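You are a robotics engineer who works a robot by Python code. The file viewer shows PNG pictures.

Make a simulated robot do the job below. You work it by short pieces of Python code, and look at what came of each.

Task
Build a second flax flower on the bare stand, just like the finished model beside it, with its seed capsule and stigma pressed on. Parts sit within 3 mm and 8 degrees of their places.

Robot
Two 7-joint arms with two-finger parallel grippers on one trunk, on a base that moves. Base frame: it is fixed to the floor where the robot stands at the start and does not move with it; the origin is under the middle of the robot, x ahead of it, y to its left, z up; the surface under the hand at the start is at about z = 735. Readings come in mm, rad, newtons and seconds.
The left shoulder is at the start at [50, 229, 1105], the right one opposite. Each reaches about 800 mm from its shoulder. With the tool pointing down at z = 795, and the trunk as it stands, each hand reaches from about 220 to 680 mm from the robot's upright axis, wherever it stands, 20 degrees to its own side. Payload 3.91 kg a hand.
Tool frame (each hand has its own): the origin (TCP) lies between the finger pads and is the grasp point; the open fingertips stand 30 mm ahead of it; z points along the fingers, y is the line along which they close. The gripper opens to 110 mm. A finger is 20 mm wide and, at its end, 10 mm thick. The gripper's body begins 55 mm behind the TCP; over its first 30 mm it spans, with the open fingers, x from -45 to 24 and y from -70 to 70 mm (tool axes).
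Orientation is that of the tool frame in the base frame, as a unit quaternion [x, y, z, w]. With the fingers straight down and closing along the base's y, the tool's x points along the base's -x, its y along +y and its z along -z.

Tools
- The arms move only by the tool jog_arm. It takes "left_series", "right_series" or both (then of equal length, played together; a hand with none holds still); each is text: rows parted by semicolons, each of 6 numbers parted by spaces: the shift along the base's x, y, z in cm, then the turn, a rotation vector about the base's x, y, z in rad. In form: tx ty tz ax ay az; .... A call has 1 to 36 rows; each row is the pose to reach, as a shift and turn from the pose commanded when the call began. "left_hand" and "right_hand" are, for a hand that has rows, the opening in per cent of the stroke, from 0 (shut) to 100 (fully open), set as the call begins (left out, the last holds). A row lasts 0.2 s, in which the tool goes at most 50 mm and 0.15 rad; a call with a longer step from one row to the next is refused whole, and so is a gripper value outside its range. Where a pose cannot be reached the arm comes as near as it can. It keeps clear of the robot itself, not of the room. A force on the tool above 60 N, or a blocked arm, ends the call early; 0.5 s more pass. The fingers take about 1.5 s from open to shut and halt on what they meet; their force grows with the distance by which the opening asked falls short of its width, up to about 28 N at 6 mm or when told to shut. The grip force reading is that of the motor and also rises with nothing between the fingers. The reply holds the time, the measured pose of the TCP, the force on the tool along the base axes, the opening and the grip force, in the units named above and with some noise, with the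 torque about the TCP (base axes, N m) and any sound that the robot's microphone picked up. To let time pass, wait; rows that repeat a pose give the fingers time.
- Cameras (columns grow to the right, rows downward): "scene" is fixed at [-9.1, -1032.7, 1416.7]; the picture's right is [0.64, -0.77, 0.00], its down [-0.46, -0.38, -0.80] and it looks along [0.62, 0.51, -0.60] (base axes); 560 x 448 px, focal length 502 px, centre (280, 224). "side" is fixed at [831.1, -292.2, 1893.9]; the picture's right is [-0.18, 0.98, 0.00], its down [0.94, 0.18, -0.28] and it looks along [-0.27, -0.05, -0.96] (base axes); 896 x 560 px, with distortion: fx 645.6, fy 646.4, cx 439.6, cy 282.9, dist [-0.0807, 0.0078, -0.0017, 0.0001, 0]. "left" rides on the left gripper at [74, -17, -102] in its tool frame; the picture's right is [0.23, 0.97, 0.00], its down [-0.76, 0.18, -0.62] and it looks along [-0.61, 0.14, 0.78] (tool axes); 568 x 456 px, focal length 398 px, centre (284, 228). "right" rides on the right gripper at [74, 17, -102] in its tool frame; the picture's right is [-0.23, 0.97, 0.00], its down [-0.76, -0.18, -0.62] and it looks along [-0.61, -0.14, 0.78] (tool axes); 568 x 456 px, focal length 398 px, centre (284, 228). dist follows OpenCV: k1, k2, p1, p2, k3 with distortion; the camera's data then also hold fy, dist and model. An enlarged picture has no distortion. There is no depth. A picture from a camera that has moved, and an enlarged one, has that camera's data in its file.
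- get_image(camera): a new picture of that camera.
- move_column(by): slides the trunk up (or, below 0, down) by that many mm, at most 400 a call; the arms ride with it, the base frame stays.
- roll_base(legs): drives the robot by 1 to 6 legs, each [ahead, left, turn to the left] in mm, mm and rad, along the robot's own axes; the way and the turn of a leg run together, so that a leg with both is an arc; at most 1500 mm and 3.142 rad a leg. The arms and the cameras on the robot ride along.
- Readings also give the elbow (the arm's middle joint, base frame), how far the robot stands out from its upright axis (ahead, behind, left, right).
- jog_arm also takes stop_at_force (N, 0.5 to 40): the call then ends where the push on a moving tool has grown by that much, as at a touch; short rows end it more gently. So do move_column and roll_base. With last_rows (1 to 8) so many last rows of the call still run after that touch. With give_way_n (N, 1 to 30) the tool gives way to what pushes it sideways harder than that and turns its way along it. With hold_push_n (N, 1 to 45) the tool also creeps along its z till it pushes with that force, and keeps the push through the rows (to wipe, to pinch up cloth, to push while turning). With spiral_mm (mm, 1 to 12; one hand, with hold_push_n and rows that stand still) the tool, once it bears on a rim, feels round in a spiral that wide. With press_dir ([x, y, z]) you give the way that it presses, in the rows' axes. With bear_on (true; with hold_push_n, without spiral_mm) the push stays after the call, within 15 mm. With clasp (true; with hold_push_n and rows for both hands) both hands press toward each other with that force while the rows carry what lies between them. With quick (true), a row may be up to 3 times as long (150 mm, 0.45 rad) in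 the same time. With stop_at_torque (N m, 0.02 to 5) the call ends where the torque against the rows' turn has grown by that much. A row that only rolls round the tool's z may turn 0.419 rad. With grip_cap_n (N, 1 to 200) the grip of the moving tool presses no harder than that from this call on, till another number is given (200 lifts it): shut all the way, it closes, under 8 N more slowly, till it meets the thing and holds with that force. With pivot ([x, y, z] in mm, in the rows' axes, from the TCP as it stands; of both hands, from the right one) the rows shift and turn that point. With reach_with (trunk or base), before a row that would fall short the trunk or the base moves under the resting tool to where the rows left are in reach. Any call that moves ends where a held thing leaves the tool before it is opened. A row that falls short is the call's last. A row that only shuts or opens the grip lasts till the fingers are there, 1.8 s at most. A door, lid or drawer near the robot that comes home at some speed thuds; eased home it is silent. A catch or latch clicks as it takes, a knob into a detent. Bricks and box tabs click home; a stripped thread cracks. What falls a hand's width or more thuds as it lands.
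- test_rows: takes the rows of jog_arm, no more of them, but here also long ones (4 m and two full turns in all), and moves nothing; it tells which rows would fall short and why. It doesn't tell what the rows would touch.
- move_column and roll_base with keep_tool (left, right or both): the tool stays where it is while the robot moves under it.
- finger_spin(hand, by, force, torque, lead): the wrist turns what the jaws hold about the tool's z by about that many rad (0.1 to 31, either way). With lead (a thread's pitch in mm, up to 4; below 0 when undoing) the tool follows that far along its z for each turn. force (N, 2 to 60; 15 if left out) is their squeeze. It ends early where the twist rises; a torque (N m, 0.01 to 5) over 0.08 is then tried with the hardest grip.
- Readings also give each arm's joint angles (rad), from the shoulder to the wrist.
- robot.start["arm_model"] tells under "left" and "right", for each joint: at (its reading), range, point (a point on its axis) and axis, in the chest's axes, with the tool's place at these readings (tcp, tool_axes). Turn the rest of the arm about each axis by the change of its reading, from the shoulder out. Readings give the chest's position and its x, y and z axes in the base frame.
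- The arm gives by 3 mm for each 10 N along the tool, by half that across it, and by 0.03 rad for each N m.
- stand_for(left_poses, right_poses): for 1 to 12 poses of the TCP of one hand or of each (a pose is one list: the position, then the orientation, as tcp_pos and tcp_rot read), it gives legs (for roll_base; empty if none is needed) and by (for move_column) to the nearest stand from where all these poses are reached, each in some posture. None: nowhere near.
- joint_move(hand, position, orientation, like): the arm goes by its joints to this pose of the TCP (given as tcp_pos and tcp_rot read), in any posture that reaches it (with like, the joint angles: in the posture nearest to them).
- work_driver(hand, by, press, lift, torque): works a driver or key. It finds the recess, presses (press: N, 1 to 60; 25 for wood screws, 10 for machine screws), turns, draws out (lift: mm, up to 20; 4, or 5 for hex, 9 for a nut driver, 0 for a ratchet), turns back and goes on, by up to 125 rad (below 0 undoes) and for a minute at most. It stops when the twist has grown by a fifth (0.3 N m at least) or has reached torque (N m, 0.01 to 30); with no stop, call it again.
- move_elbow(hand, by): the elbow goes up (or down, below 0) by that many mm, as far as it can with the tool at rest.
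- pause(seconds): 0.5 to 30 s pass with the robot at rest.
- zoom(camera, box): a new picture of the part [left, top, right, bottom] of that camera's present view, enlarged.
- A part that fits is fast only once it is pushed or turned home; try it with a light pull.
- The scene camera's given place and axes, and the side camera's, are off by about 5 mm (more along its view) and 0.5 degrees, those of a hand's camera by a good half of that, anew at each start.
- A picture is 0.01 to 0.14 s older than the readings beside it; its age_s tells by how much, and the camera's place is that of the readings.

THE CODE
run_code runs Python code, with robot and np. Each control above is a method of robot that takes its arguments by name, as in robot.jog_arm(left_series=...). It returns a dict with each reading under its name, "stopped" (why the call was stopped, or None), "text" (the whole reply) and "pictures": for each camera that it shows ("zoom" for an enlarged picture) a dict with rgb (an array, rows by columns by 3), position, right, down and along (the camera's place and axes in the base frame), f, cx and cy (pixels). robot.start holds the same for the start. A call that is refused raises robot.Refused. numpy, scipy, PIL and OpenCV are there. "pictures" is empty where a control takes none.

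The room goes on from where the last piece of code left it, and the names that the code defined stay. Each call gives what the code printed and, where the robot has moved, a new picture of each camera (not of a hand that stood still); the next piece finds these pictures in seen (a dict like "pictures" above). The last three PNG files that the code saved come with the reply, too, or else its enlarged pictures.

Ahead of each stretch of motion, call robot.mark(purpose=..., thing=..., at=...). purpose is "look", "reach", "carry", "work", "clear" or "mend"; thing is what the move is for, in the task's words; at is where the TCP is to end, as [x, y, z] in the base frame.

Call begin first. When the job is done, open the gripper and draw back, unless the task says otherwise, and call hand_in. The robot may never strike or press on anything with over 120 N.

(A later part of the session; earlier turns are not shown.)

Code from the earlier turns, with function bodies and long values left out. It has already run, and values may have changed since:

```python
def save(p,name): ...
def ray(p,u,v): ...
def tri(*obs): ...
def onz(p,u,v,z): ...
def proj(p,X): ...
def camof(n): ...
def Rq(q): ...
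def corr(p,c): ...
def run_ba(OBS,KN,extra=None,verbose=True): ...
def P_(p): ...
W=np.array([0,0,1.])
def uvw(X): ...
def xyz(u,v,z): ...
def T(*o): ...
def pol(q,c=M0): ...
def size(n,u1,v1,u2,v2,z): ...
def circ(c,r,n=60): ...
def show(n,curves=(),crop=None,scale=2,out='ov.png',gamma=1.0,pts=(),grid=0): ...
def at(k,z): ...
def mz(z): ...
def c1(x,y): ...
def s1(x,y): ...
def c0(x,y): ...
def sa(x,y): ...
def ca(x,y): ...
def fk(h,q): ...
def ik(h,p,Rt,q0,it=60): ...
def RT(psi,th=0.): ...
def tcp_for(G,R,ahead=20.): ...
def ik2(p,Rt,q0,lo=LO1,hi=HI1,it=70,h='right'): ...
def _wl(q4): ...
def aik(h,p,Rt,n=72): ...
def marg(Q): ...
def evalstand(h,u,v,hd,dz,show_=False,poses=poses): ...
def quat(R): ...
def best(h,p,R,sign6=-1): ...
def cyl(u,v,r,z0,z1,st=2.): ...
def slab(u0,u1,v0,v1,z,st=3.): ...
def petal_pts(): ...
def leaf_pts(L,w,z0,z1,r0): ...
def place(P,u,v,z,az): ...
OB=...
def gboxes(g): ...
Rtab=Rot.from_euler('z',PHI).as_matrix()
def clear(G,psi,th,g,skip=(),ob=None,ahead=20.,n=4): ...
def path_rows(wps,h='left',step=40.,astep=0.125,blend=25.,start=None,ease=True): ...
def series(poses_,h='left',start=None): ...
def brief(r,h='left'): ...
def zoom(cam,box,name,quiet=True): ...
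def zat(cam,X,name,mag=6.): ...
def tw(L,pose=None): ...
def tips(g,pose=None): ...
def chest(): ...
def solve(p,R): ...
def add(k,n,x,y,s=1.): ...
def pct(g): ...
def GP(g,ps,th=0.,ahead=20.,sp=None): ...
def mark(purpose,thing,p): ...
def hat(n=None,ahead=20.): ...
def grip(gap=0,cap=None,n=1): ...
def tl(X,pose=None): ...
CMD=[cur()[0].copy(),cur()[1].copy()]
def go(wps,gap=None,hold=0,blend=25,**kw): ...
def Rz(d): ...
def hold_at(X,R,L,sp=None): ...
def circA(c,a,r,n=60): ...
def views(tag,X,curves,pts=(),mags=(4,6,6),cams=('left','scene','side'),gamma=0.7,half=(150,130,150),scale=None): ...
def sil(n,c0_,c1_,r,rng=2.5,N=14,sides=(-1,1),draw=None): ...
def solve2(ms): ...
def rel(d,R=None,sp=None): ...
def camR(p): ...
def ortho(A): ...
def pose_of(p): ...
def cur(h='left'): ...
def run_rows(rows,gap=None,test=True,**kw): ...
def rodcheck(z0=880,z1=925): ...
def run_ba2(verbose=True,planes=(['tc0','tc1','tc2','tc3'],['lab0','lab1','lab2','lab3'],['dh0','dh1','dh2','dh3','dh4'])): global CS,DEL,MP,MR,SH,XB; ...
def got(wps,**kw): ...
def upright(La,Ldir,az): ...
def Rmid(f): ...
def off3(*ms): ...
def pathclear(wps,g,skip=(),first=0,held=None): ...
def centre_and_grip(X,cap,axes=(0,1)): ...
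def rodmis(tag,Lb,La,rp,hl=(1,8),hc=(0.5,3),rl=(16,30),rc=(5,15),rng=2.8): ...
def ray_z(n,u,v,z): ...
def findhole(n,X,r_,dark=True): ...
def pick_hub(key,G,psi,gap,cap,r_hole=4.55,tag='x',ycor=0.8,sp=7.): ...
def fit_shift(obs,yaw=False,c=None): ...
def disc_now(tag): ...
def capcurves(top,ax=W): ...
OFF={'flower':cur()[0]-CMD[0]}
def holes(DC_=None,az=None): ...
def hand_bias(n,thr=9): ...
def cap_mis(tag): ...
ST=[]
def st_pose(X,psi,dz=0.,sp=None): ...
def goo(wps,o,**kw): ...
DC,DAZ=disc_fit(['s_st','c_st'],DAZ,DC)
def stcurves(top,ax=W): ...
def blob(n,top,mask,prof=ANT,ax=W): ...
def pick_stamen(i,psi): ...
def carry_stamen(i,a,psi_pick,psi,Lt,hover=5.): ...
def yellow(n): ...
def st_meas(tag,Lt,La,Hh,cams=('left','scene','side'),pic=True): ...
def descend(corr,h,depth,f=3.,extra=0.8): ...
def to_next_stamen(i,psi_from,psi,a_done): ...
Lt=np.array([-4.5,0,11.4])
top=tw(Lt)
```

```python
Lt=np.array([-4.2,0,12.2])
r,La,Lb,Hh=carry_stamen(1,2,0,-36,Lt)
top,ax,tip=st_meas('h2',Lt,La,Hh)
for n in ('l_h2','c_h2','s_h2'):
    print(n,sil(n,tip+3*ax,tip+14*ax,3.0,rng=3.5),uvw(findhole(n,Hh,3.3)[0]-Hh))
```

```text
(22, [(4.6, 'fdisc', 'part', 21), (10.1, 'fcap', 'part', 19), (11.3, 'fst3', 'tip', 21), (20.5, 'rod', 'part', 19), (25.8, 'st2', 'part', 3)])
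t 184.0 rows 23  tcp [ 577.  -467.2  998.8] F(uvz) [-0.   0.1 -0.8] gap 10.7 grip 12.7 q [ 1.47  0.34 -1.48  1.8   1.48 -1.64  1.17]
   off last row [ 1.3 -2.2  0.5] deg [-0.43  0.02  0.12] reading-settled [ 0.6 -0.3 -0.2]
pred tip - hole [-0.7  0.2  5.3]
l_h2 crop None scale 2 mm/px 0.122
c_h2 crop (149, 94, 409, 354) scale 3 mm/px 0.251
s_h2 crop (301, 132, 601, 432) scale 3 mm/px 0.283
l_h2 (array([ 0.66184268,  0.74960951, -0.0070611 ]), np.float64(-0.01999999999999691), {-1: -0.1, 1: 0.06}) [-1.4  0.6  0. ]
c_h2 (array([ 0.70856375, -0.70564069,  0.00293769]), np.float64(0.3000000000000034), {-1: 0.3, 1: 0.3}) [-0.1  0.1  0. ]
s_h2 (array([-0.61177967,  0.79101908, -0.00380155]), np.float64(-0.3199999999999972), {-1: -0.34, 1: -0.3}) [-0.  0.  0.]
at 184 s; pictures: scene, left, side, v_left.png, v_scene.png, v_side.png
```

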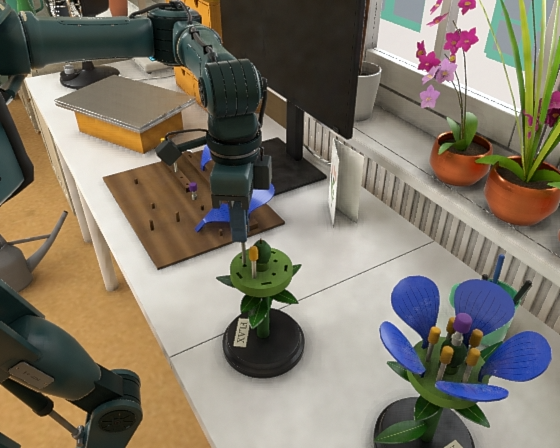

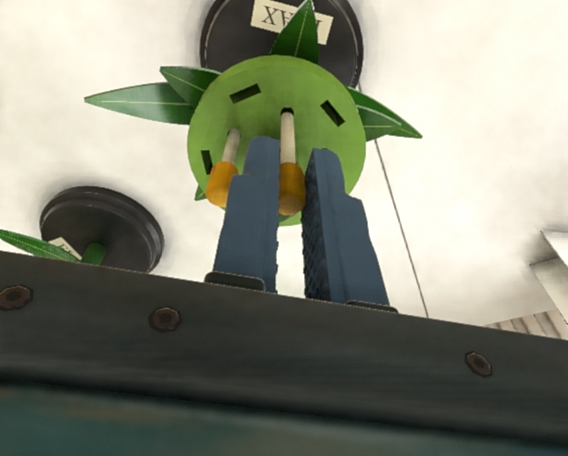

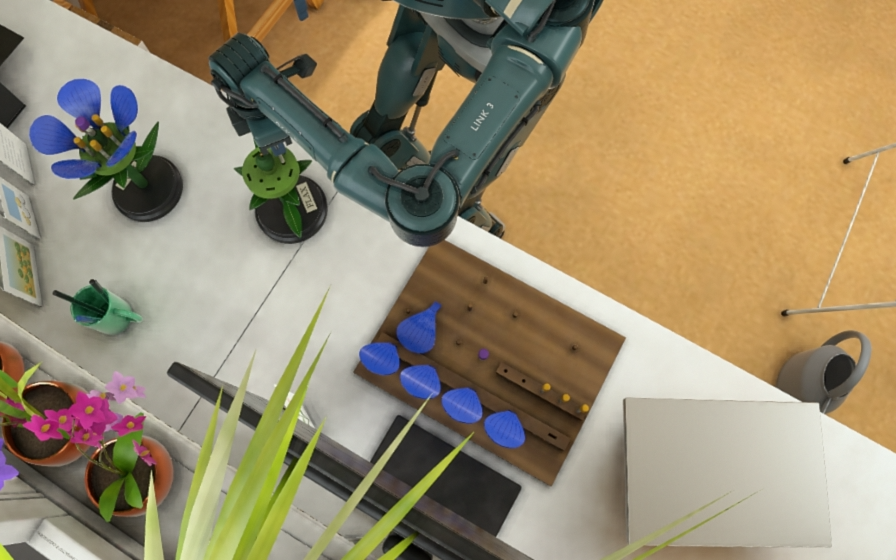

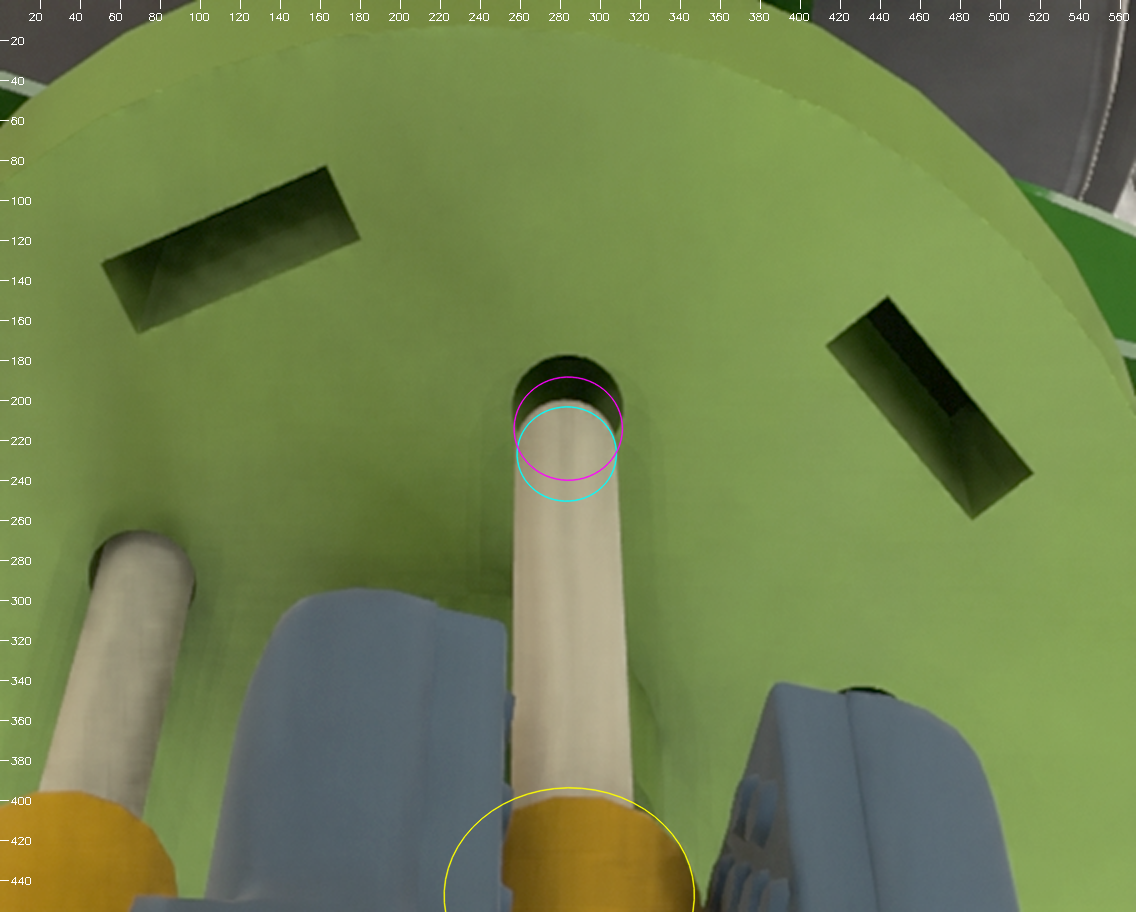

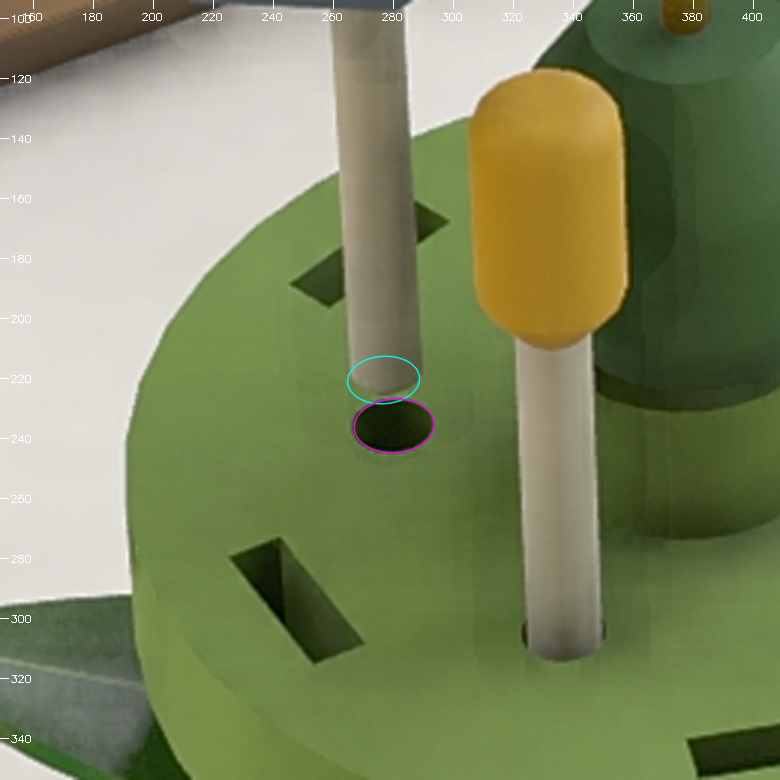

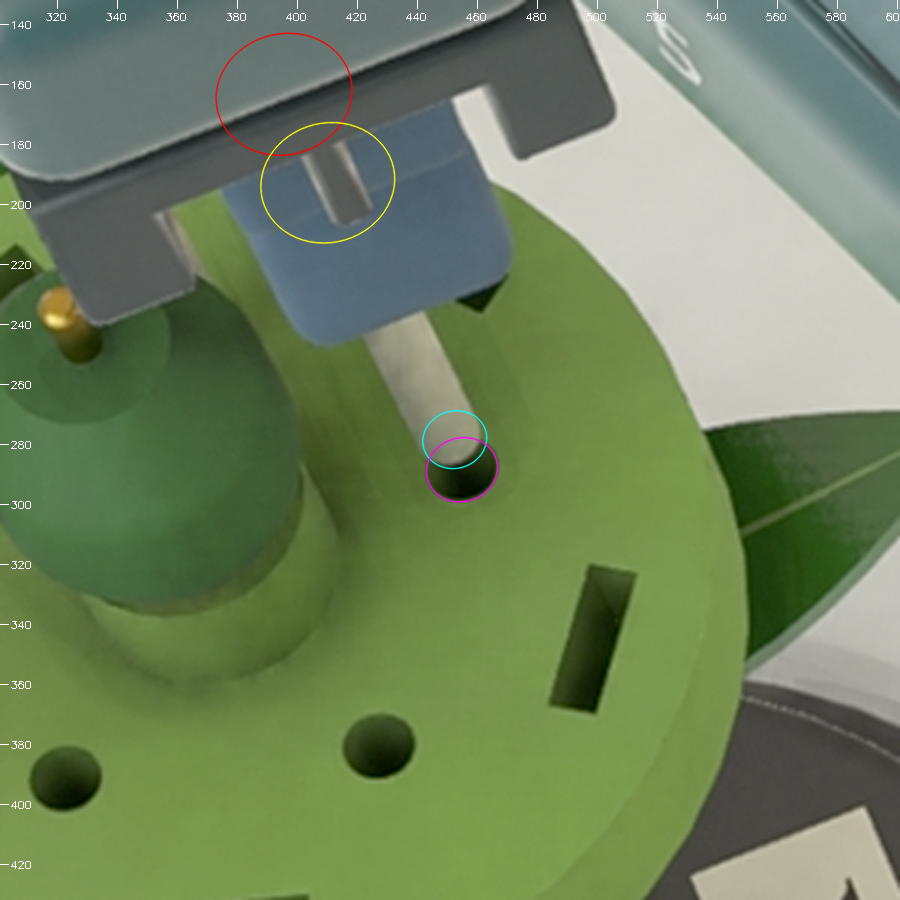

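```python
def st_solve(tag,tip,ax,Hh,cams='lcs'):
    ms=[]
    for c in cams:
        n=c+'_'+tag;nr,off,e=sil(n,tip+3*ax,tip+14*ax,3.0,rng=3.5);Hs,sc=findhole(n,Hh,3.3)
        ho=Hs-Hh if c=='l' else 0*W
        print(n,uvw(nr),'off %.2f'%off,e,'hole',uvw(Hs-Hh),sc)
        if abs(e[1]-e[-1])<0.7: ms.append((nr,off+nr@(tip-Hh-ho)))
    x,res=solve2(ms);print('tip - hole',uvw(x),res,len(ms));return x
x=st_solve('h2',tip,ax,Hh)
r=descend(-x,6.0,14,extra=0.5)
top,ax,tip=st_meas('i2',Lt,La,Hh,cams=('left','scene'))
```

```text
l_h2 [ 0.4  0.9 -0. ] off -0.02 {-1: -0.1, 1: 0.06} hole [-1.4  0.6  0. ] 7.3
c_h2 [ 0.9 -0.4  0. ] off 0.30 {-1: 0.3, 1: 0.3} hole [-0.1  0.1  0. ] 10.6
s_h2 [-0.8  0.5 -0. ] off -0.32 {-1: -0.34, 1: -0.3} hole [-0.  0.  0.] 7.3
tip - hole [-0.4  0.   0. ] [-0.    0.01  0.01] 3
t 186.9 rows 14  tcp [ 578.2 -467.4  979.2] F(uvz) [0.2 0.3 0.1] gap 10.7 grip 13.1 q [ 1.44  0.34 -1.5   1.8   1.44 -1.61  1.16]
   off last row [ 2.1 -2.3  1.4] deg [-0.42  0.07  0.01] reading-settled [-1.  -0.2  0.4]
pred tip - hole [  0.5   0.1 -14.3]
l_i2 crop None scale 2 mm/px 0.112
c_i2 crop (149, 94, 409, 354) scale 3 mm/px 0.251
at 187 s; pictures: scene, left, side, v_left.png, v_scene.png
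```

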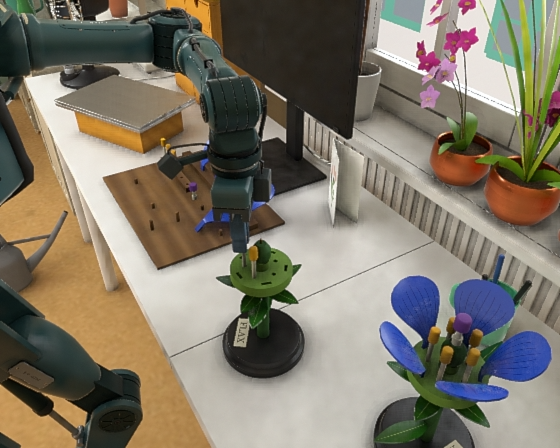

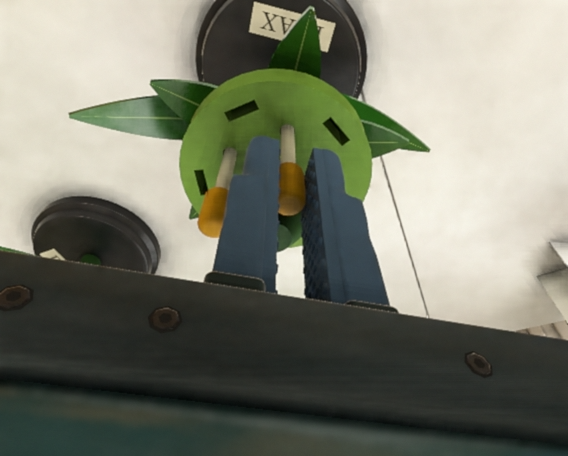

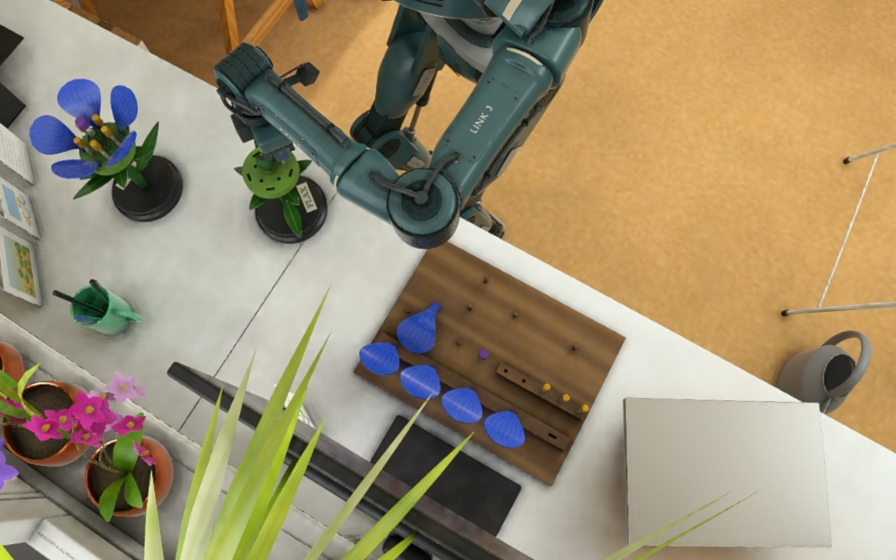

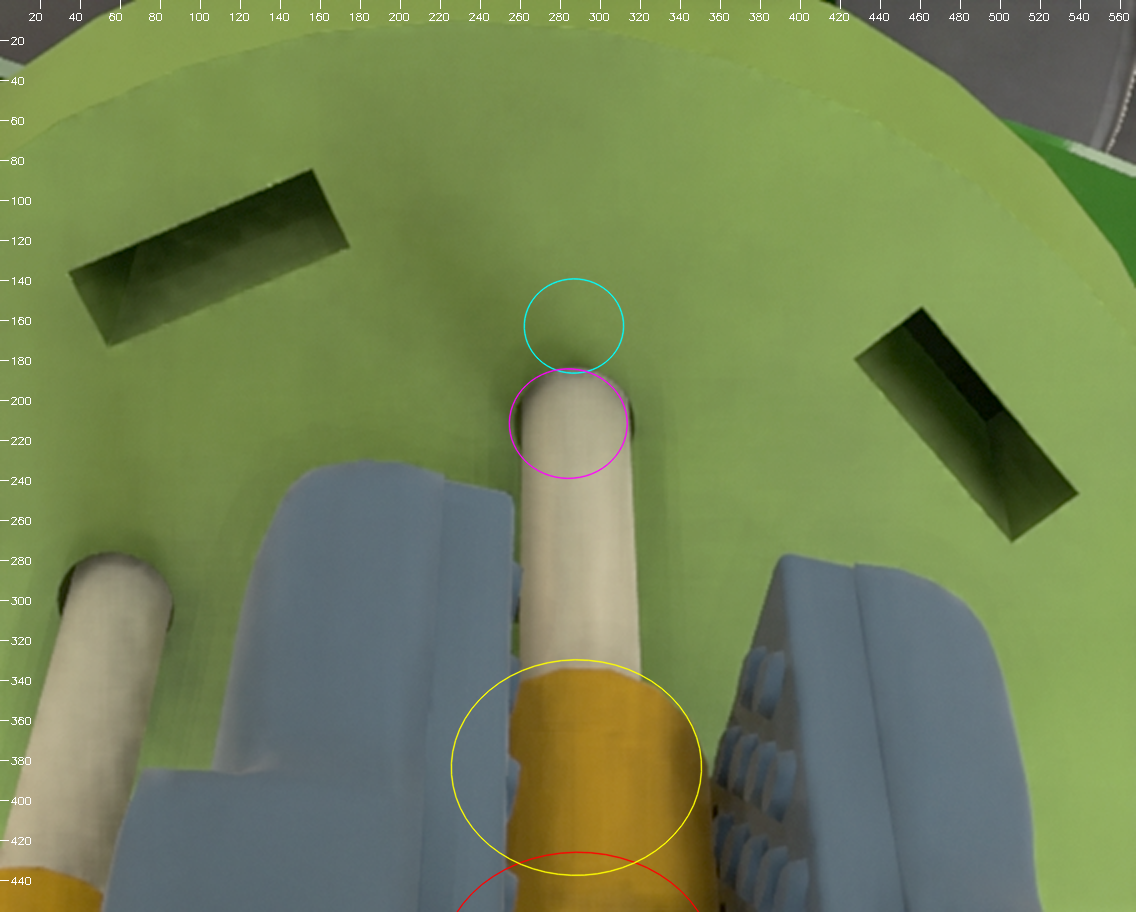

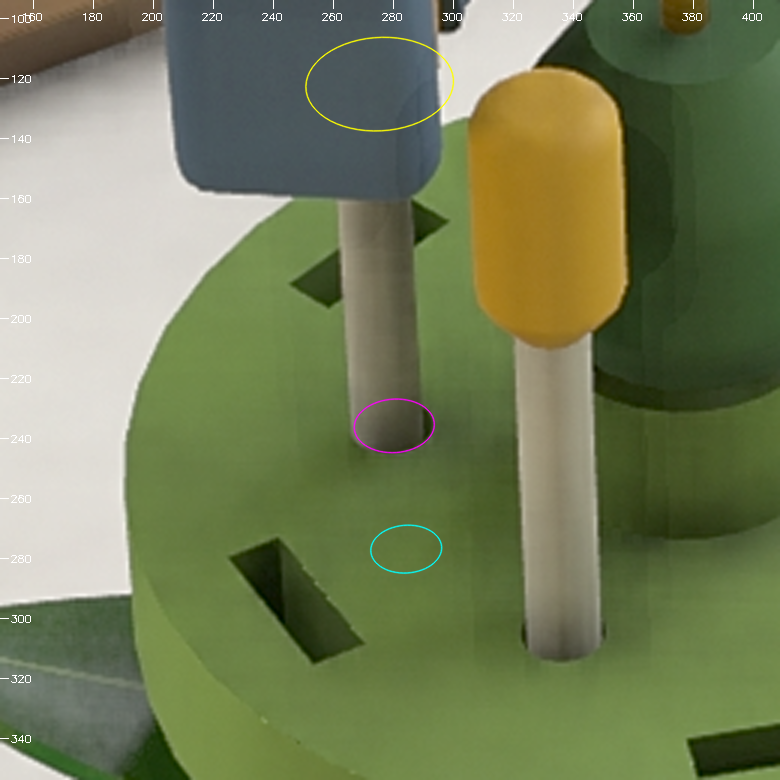

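```python
def pick_stamen(i,psi):
    X=ST[i];zat('left',X-10*W,'l_h0',2.5);b,ar=blob('l_h0',X,yellow('l_h0'));print('seen - mapped',uvw(b),'area',ar)
    assert np.linalg.norm(b)<3.5 and 0.85<ar<1.15
    mark('reach','stamen',st_pose(X,psi)[0])
    r=got([st_pose(X+b,psi,0,11.)],blend=15,hold=1,stop_at_force=5)
    if r is None or r['stopped']: return None
    zat('left',X-10*W,'l_h1',2.5);b,ar=blob('l_h1',X,yellow('l_h1'));L=tl(X+b);print('head in tool',L.round(1),ar)
    assert 0.85<ar<1.15
    r=centre_and_grip(X+b,14,axes=(1,)) if abs(L[1])>0.7 else grip(0,cap=14)
    if r['left_grasp_force']<8: r=grip(0)
    zat('left',X-10*W,'l_h2',2.5);L[1]=0
    show('l_h1',stcurves(X+b),scale=1,out='a.png');show('l_h2',stcurves(tw(L)),scale=1,out='b.png')
    return L
r=to_next_stamen(2,-36,-45,2)
zat('scene',DC+25*W,'c_a',5);show('c_a',stcurves(holes()[3]+55.9*W)+stcurves(holes()[2]+55.9*W),scale=1,out='c.png')
Lt=pick_stamen(2,-45)
```

```text
t 187.5 stopped None tcp [ 577.2 -467.7  979.6] F [0.5, 0.2, -0.7] gap 20.6 grip 0.0 q [ 1.44  0.34 -1.5   1.8   1.44 -1.61  1.17]
(21, [(15.0, 'st3', 'tip', 20), (15.5, 'st2', 'tip', 20), (22.7, 'fst2', 'tip', 2), (25.0, 'fst3', 'tip', 2), (34.8, 'fcap', 'tip', 2)])
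t 192.3 rows 22  tcp [674.3  95.  856.1] F(uvz) [-1.   0.9 -0.5] gap 23.9 grip 0.1 q [ 1.04  1.65 -1.56  1.58  1.62 -1.05 -0.53]
   off last row [ 1.6 -0.9 -0.4] deg [-0.22  0.03 -0.07] reading-settled [ 0.1 -3.1  0.4]
seen - mapped [0.8 0.3 0. ] area 1.02
t 194.1 rows 5  tcp [674.4  94.6 825.8] F(uvz) [-1.5  1.1  0. ] gap 23.9 grip 0.1 q [ 1.    1.6  -1.6   1.54  1.61 -0.97 -0.52]
   off last row [ 1.3 -1.5  0.4] deg [-0.1  -0.11 -0.07] reading-settled [-2.2 -1.1  1.2]
head in tool [-4.8  1.5 13.8] 0.9
t 195.1 rows 3  tcp [676.4  95.6 828. ] F(uvz) [0.9 0.5 0.4] gap 11.2 grip 12.9 q [ 1.    1.6  -1.6   1.53  1.61 -0.97 -0.52]
   off last row [ 2.2 -1.5  2.5] deg [-0.04 -0.08 -0.1 ] reading-settled [-0.8 -1.9 -1.4]
at 195 s; pictures: scene, left, side, c.png, a.png, b.png
```

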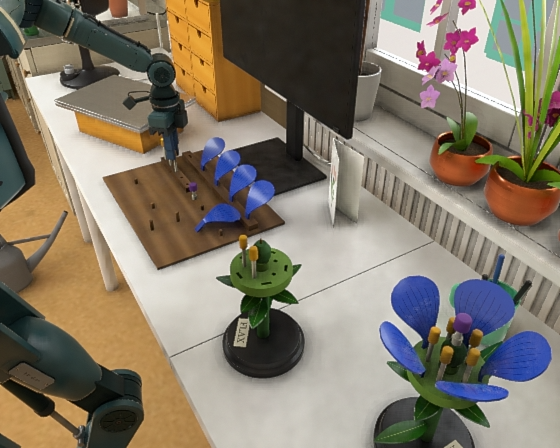

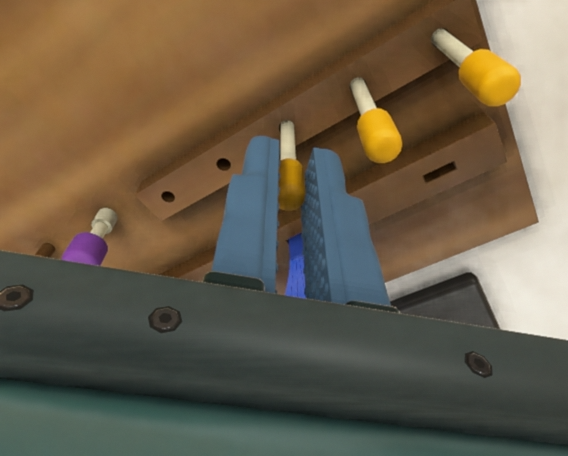

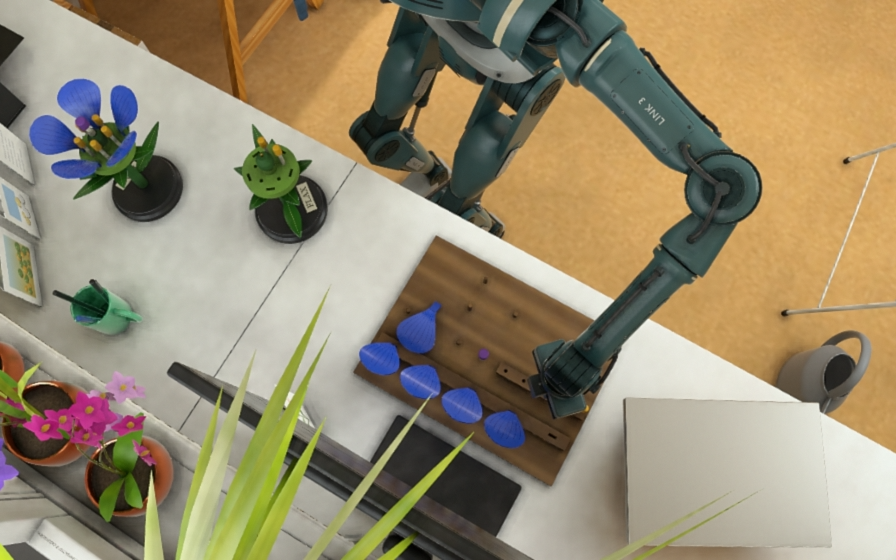

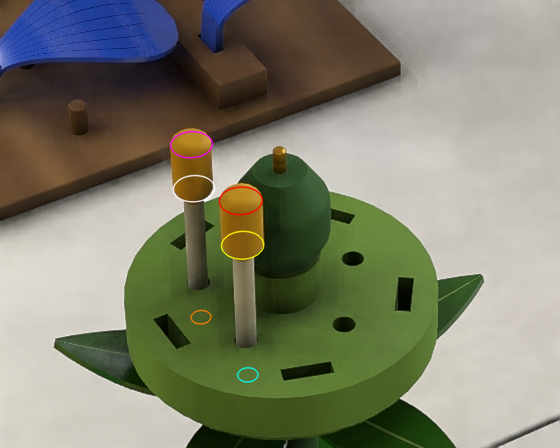

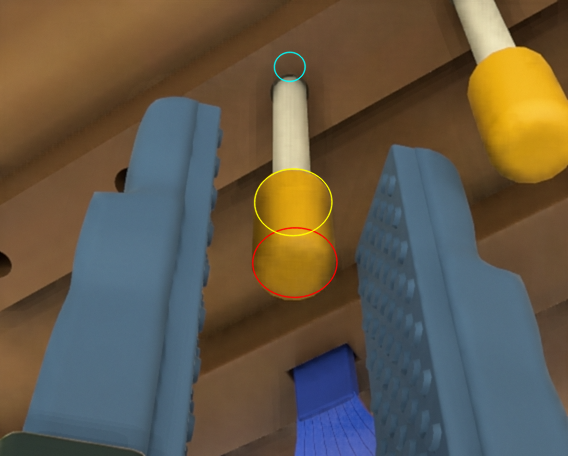

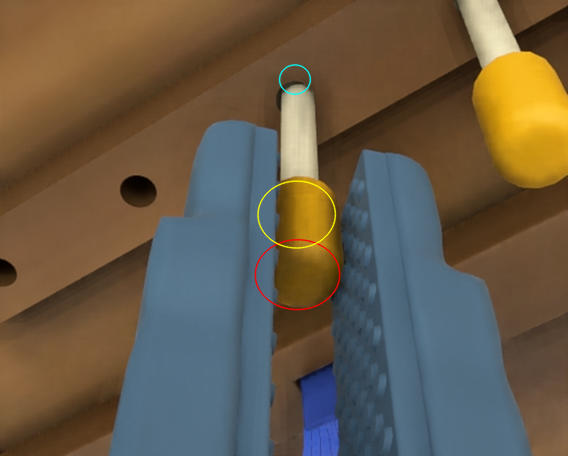

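```python
Lt=np.array([-3.9,0,14.0])
r,La,Lb,Hh=carry_stamen(2,1,-45,-108,Lt)
top,ax,tip=st_meas('h1',Lt,La,Hh)
x=st_solve('h1',tip,ax,Hh)
```

```text
(23, [(4.7, 'fdisc', 'part', 22), (8.9, 'fst2', 'tip', 22), (9.1, 'fcap', 'part', 20), (19.6, 'rod', 'part', 20), (22.6, 'st3', 'part', 3)])
t 200.0 rows 24  tcp [ 611.7 -455.7 1000.5] F(uvz) [ 0.4 -0.3  0.4] gap 11.1 grip 12.5 q [ 1.46  0.38 -1.44  1.73  1.49 -1.67 -0.2 ]
   off last row [ 3.4 -1.   0.4] deg [0.06 0.22 0.04] reading-settled [-1.1 -0.4  0.9]
pred tip - hole [1.1 2.  5.2]
l_h1 crop None scale 2 mm/px 0.123
c_h1 crop (150, 93, 410, 353) scale 3 mm/px 0.256
s_h1 crop (301, 132, 601, 432) scale 3 mm/px 0.281
l_h1 [ 1.  -0.1 -0. ] off 0.08 {-1: 0.02, 1: 0.14} hole [0.5 1.  0. ] 2.8
c_h1 [ 0.9 -0.5 -0. ] off -0.58 {-1: 2.34, 1: -3.5} hole [3.1 0.3 0. ] 4.6
s_h1 [-0.9  0.5  0. ] off 0.60 {-1: 0.58, 1: 0.62} hole [0.1 0.1 0. ] 5.5
tip - hole [0.9 2.8 0. ] [-0.  0.] 2
at 200 s; pictures: scene, left, side, v_left.png, v_scene.png, v_side.png
```

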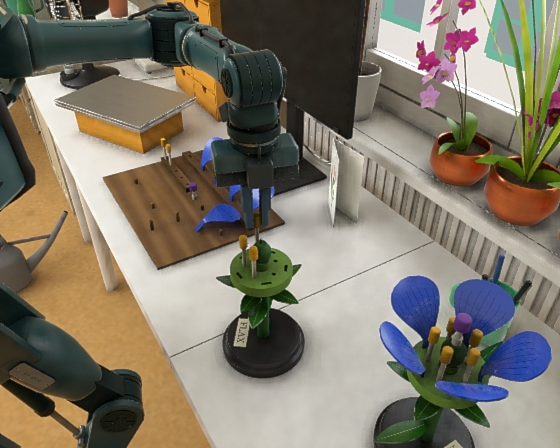

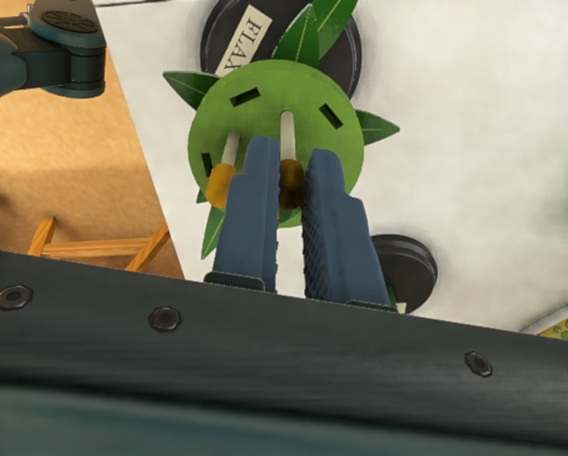

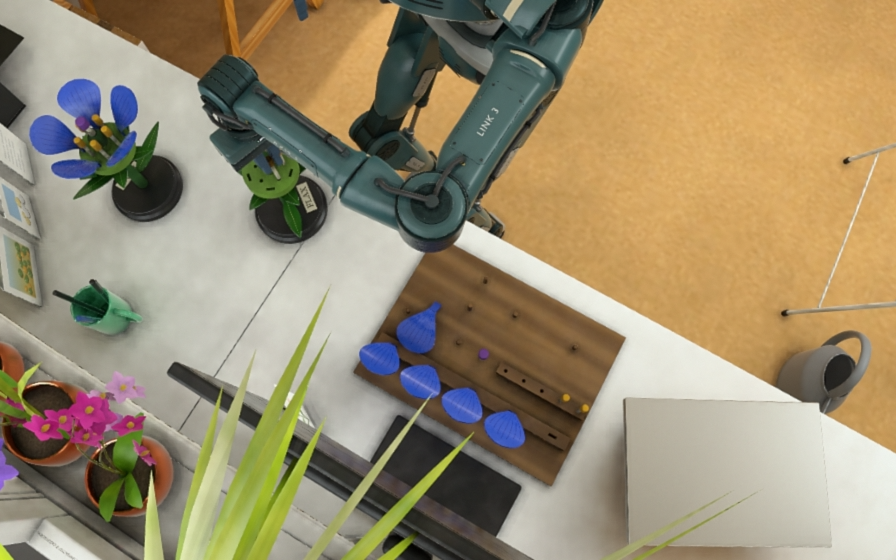

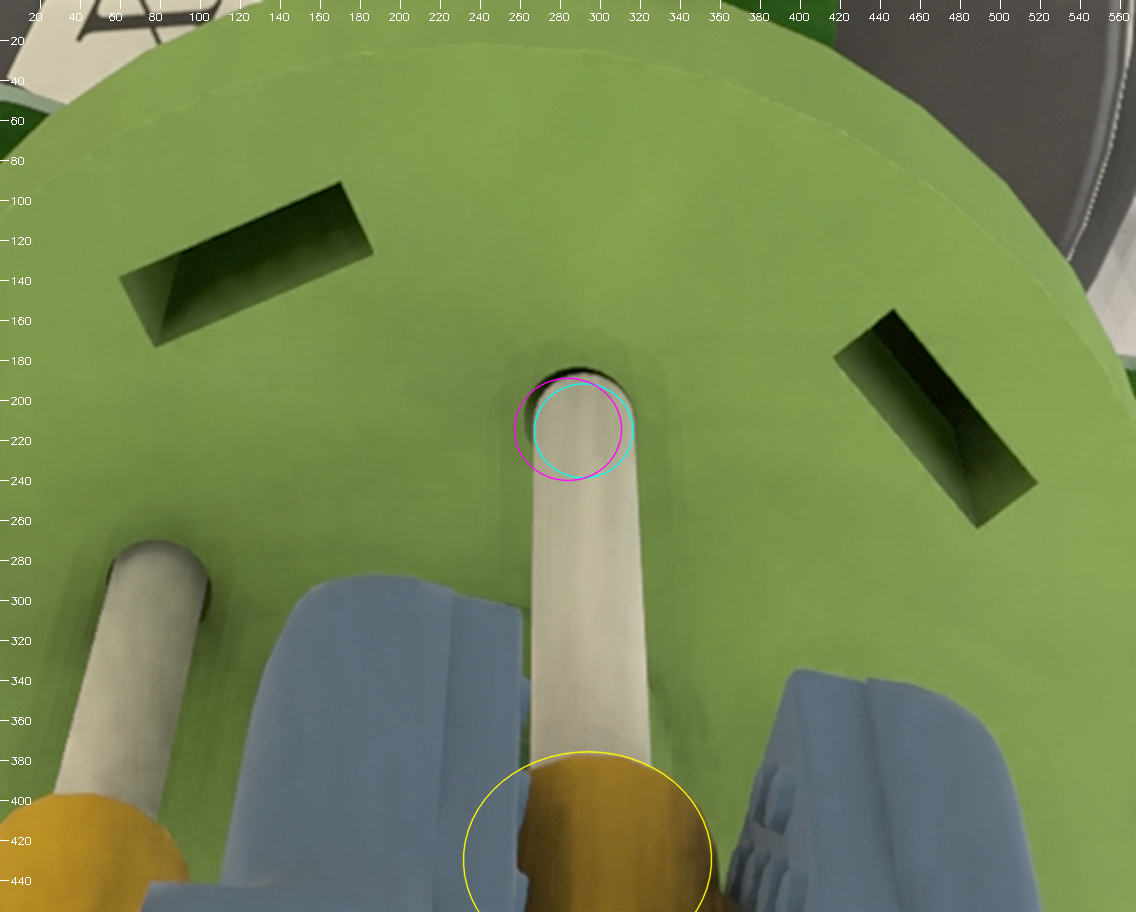

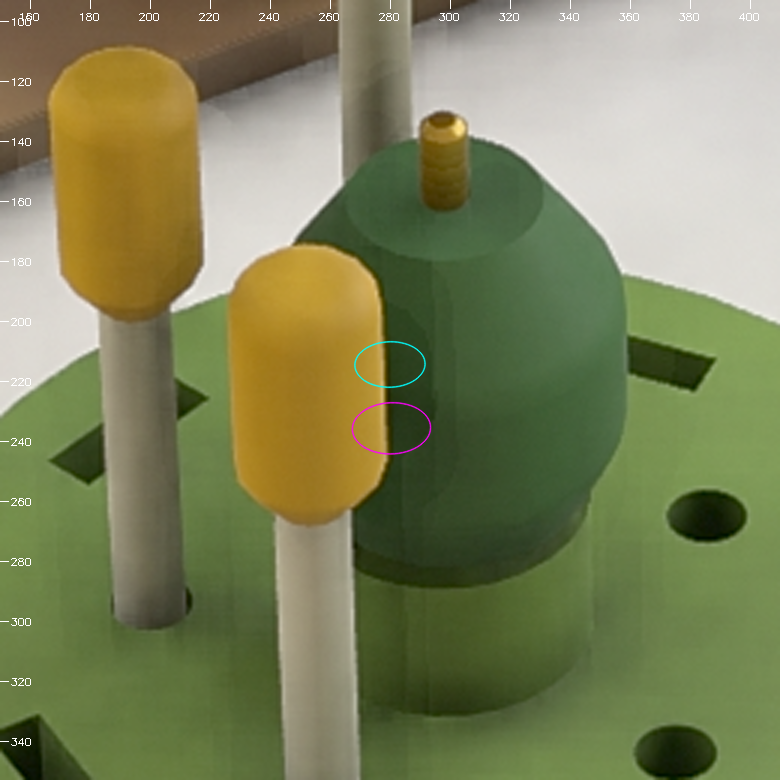

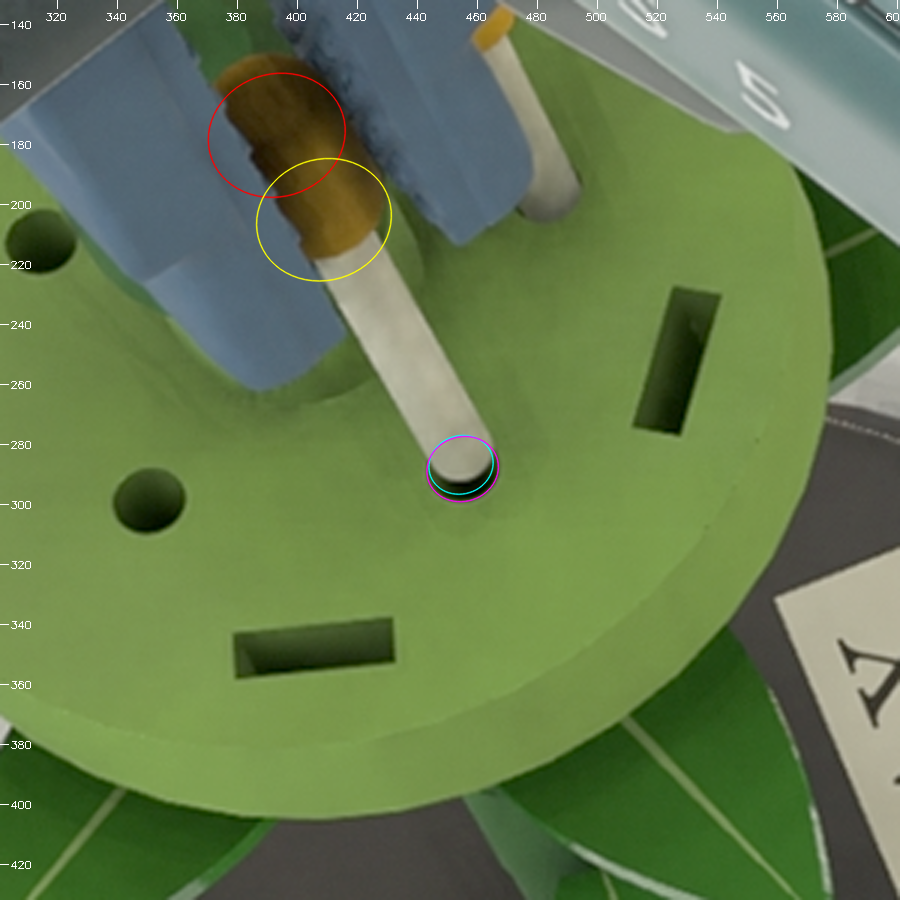

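```python
r=descend(-xyz(0.8,2.8,0),5.2,14,extra=0.8)
top,ax,tip=st_meas('i1',Lt,La,Hh,cams=('left','scene','side'))
```

```text
t 201.9 rows 14 STOP: stopped in row 7 (left hand): the force on the tool changed by as much as was asked; the commanded pose now lies on the row's line, as far along as the tool got tcp [ 609.9 -459.5  993.9] F(uvz) [-0.1 -1.  -0.5] gap 11.1 grip 12.7 q [ 1.46  0.37 -1.45  1.72  1.48 -1.66 -0.2 ]
   off last row [ 2.4 -2.  13.7] deg [0.02 0.04 0.06] reading-settled [-1.2 -0.1  1.7]
pred tip - hole [-0.4 -1.8 -1.5]
l_i1 crop None scale 2 mm/px 0.118
c_i1 crop (150, 93, 410, 353) scale 3 mm/px 0.256
s_i1 crop (301, 132, 601, 432) scale 3 mm/px 0.281
at 202 s; pictures: scene, left, side, v_left.png, v_scene.png, v_side.png
```

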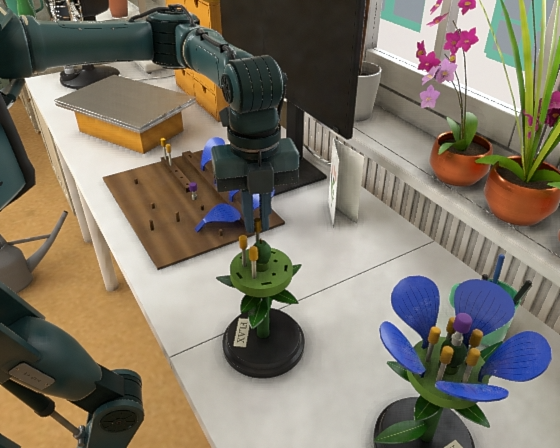

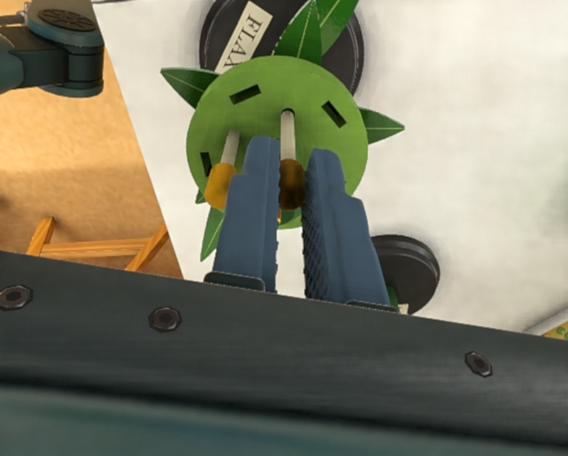

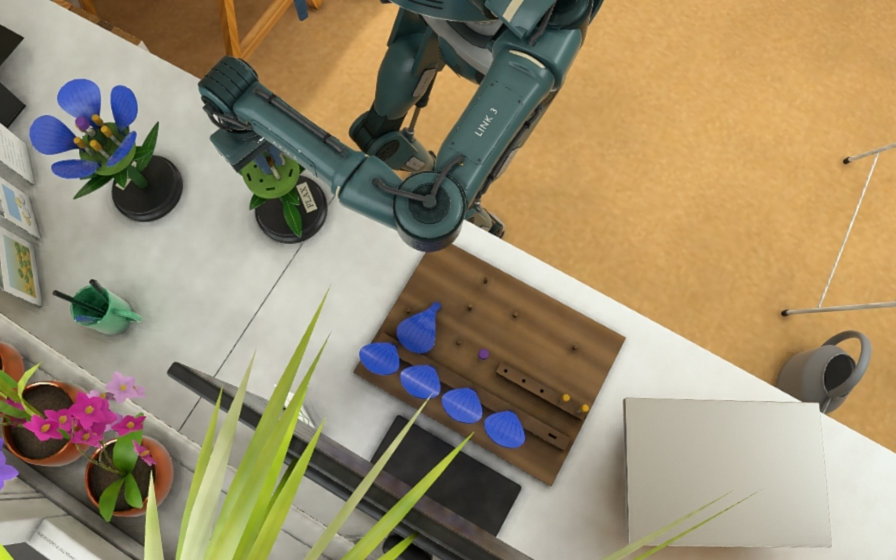

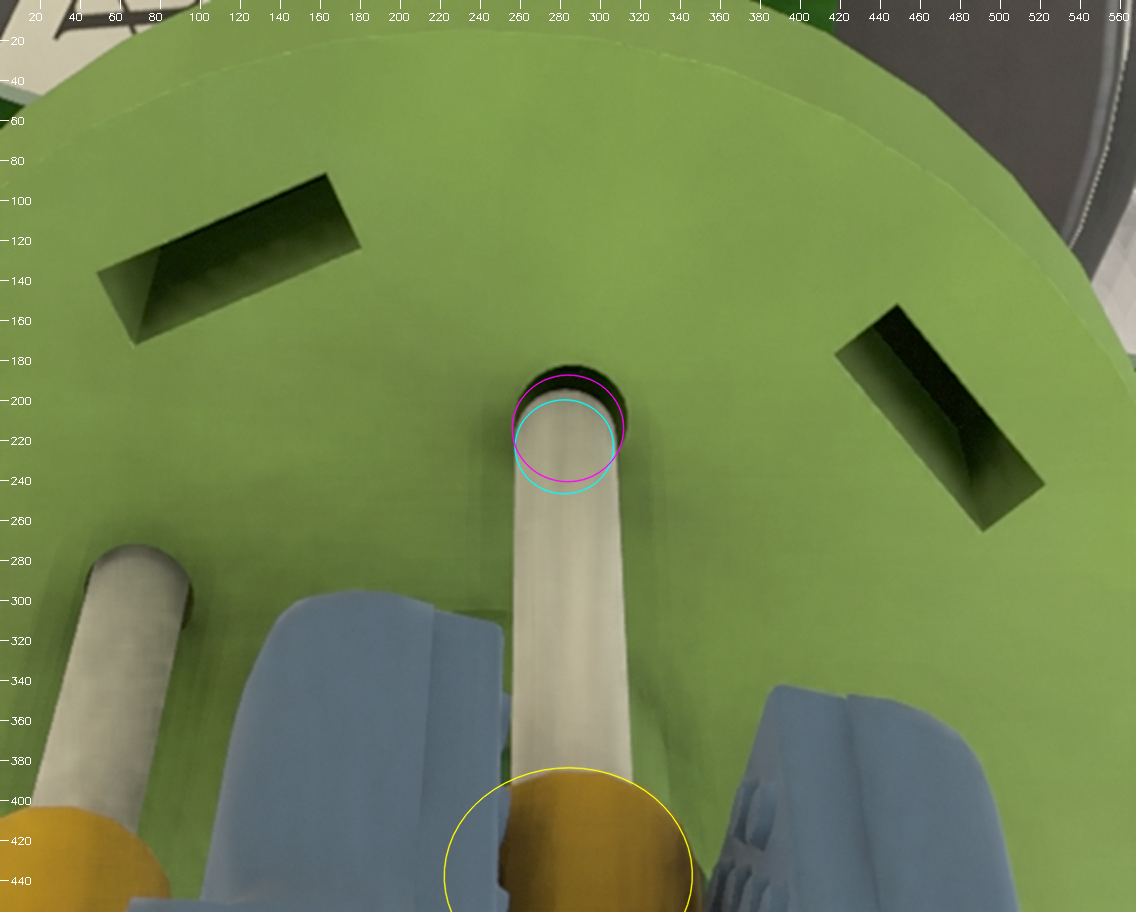

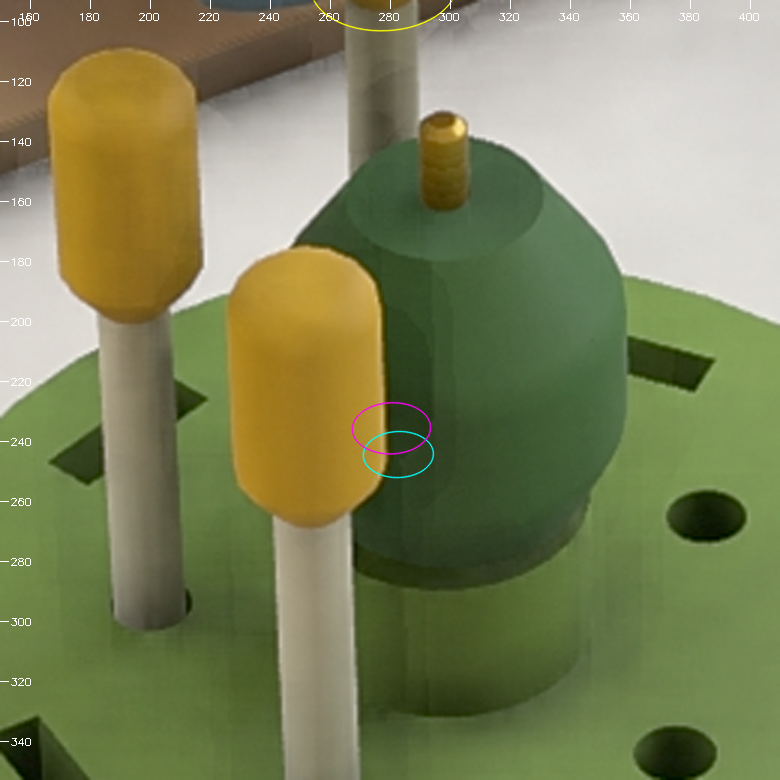

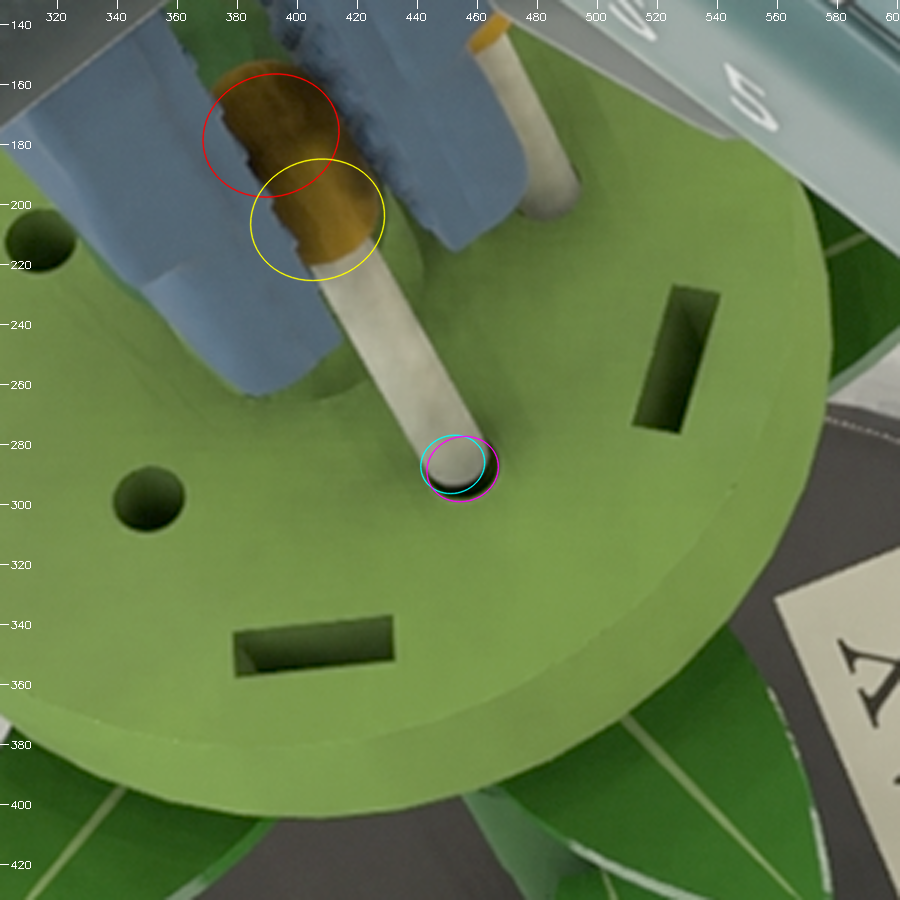

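```python
x=st_solve('i1',tip+3*ax,ax,Hh,'ls')
print(uvw(hand_bias('l_i1',thr=5)))
print(sil('c_i1',tip+36*ax,tip+44*ax,3.0),uvw(tip-Hh))
show('l_i1',[circ(Hh,3.35)],crop=(234,160,334,260),scale=8,out='a.png',grid=10,gamma=0.7)
show('s_i1',[circ(Hh,3.35)],crop=(425,258,485,318),scale=12,out='b.png',grid=10,gamma=0.7)
print(robot.pause(seconds=0.5)['left_contact_force'] if False else '')
```

```text
l_i1 [ 1.  -0.1 -0. ] off 0.12 {-1: 0.06, 1: 0.18} hole [0.3 0.8 0. ] 6.5
s_i1 [-0.9  0.5  0. ] off 0.56 {-1: 0.54, 1: 0.58} hole [-0.1  0.2  0. ] 4.6
tip - hole [-0.4 -0.8  0. ] [0. 0.] 2
  hand picture: holes seen - known [[0.3, 0.8]]
[0.3 0.8 0. ]
(array([ 0.67882391, -0.73430063, -0.00083215]), np.float64(-0.3399999999999981), {-1: -0.22, 1: -0.46}) [-0.4 -1.8 -1.5]
at 202 s; pictures: a.png, b.png
```

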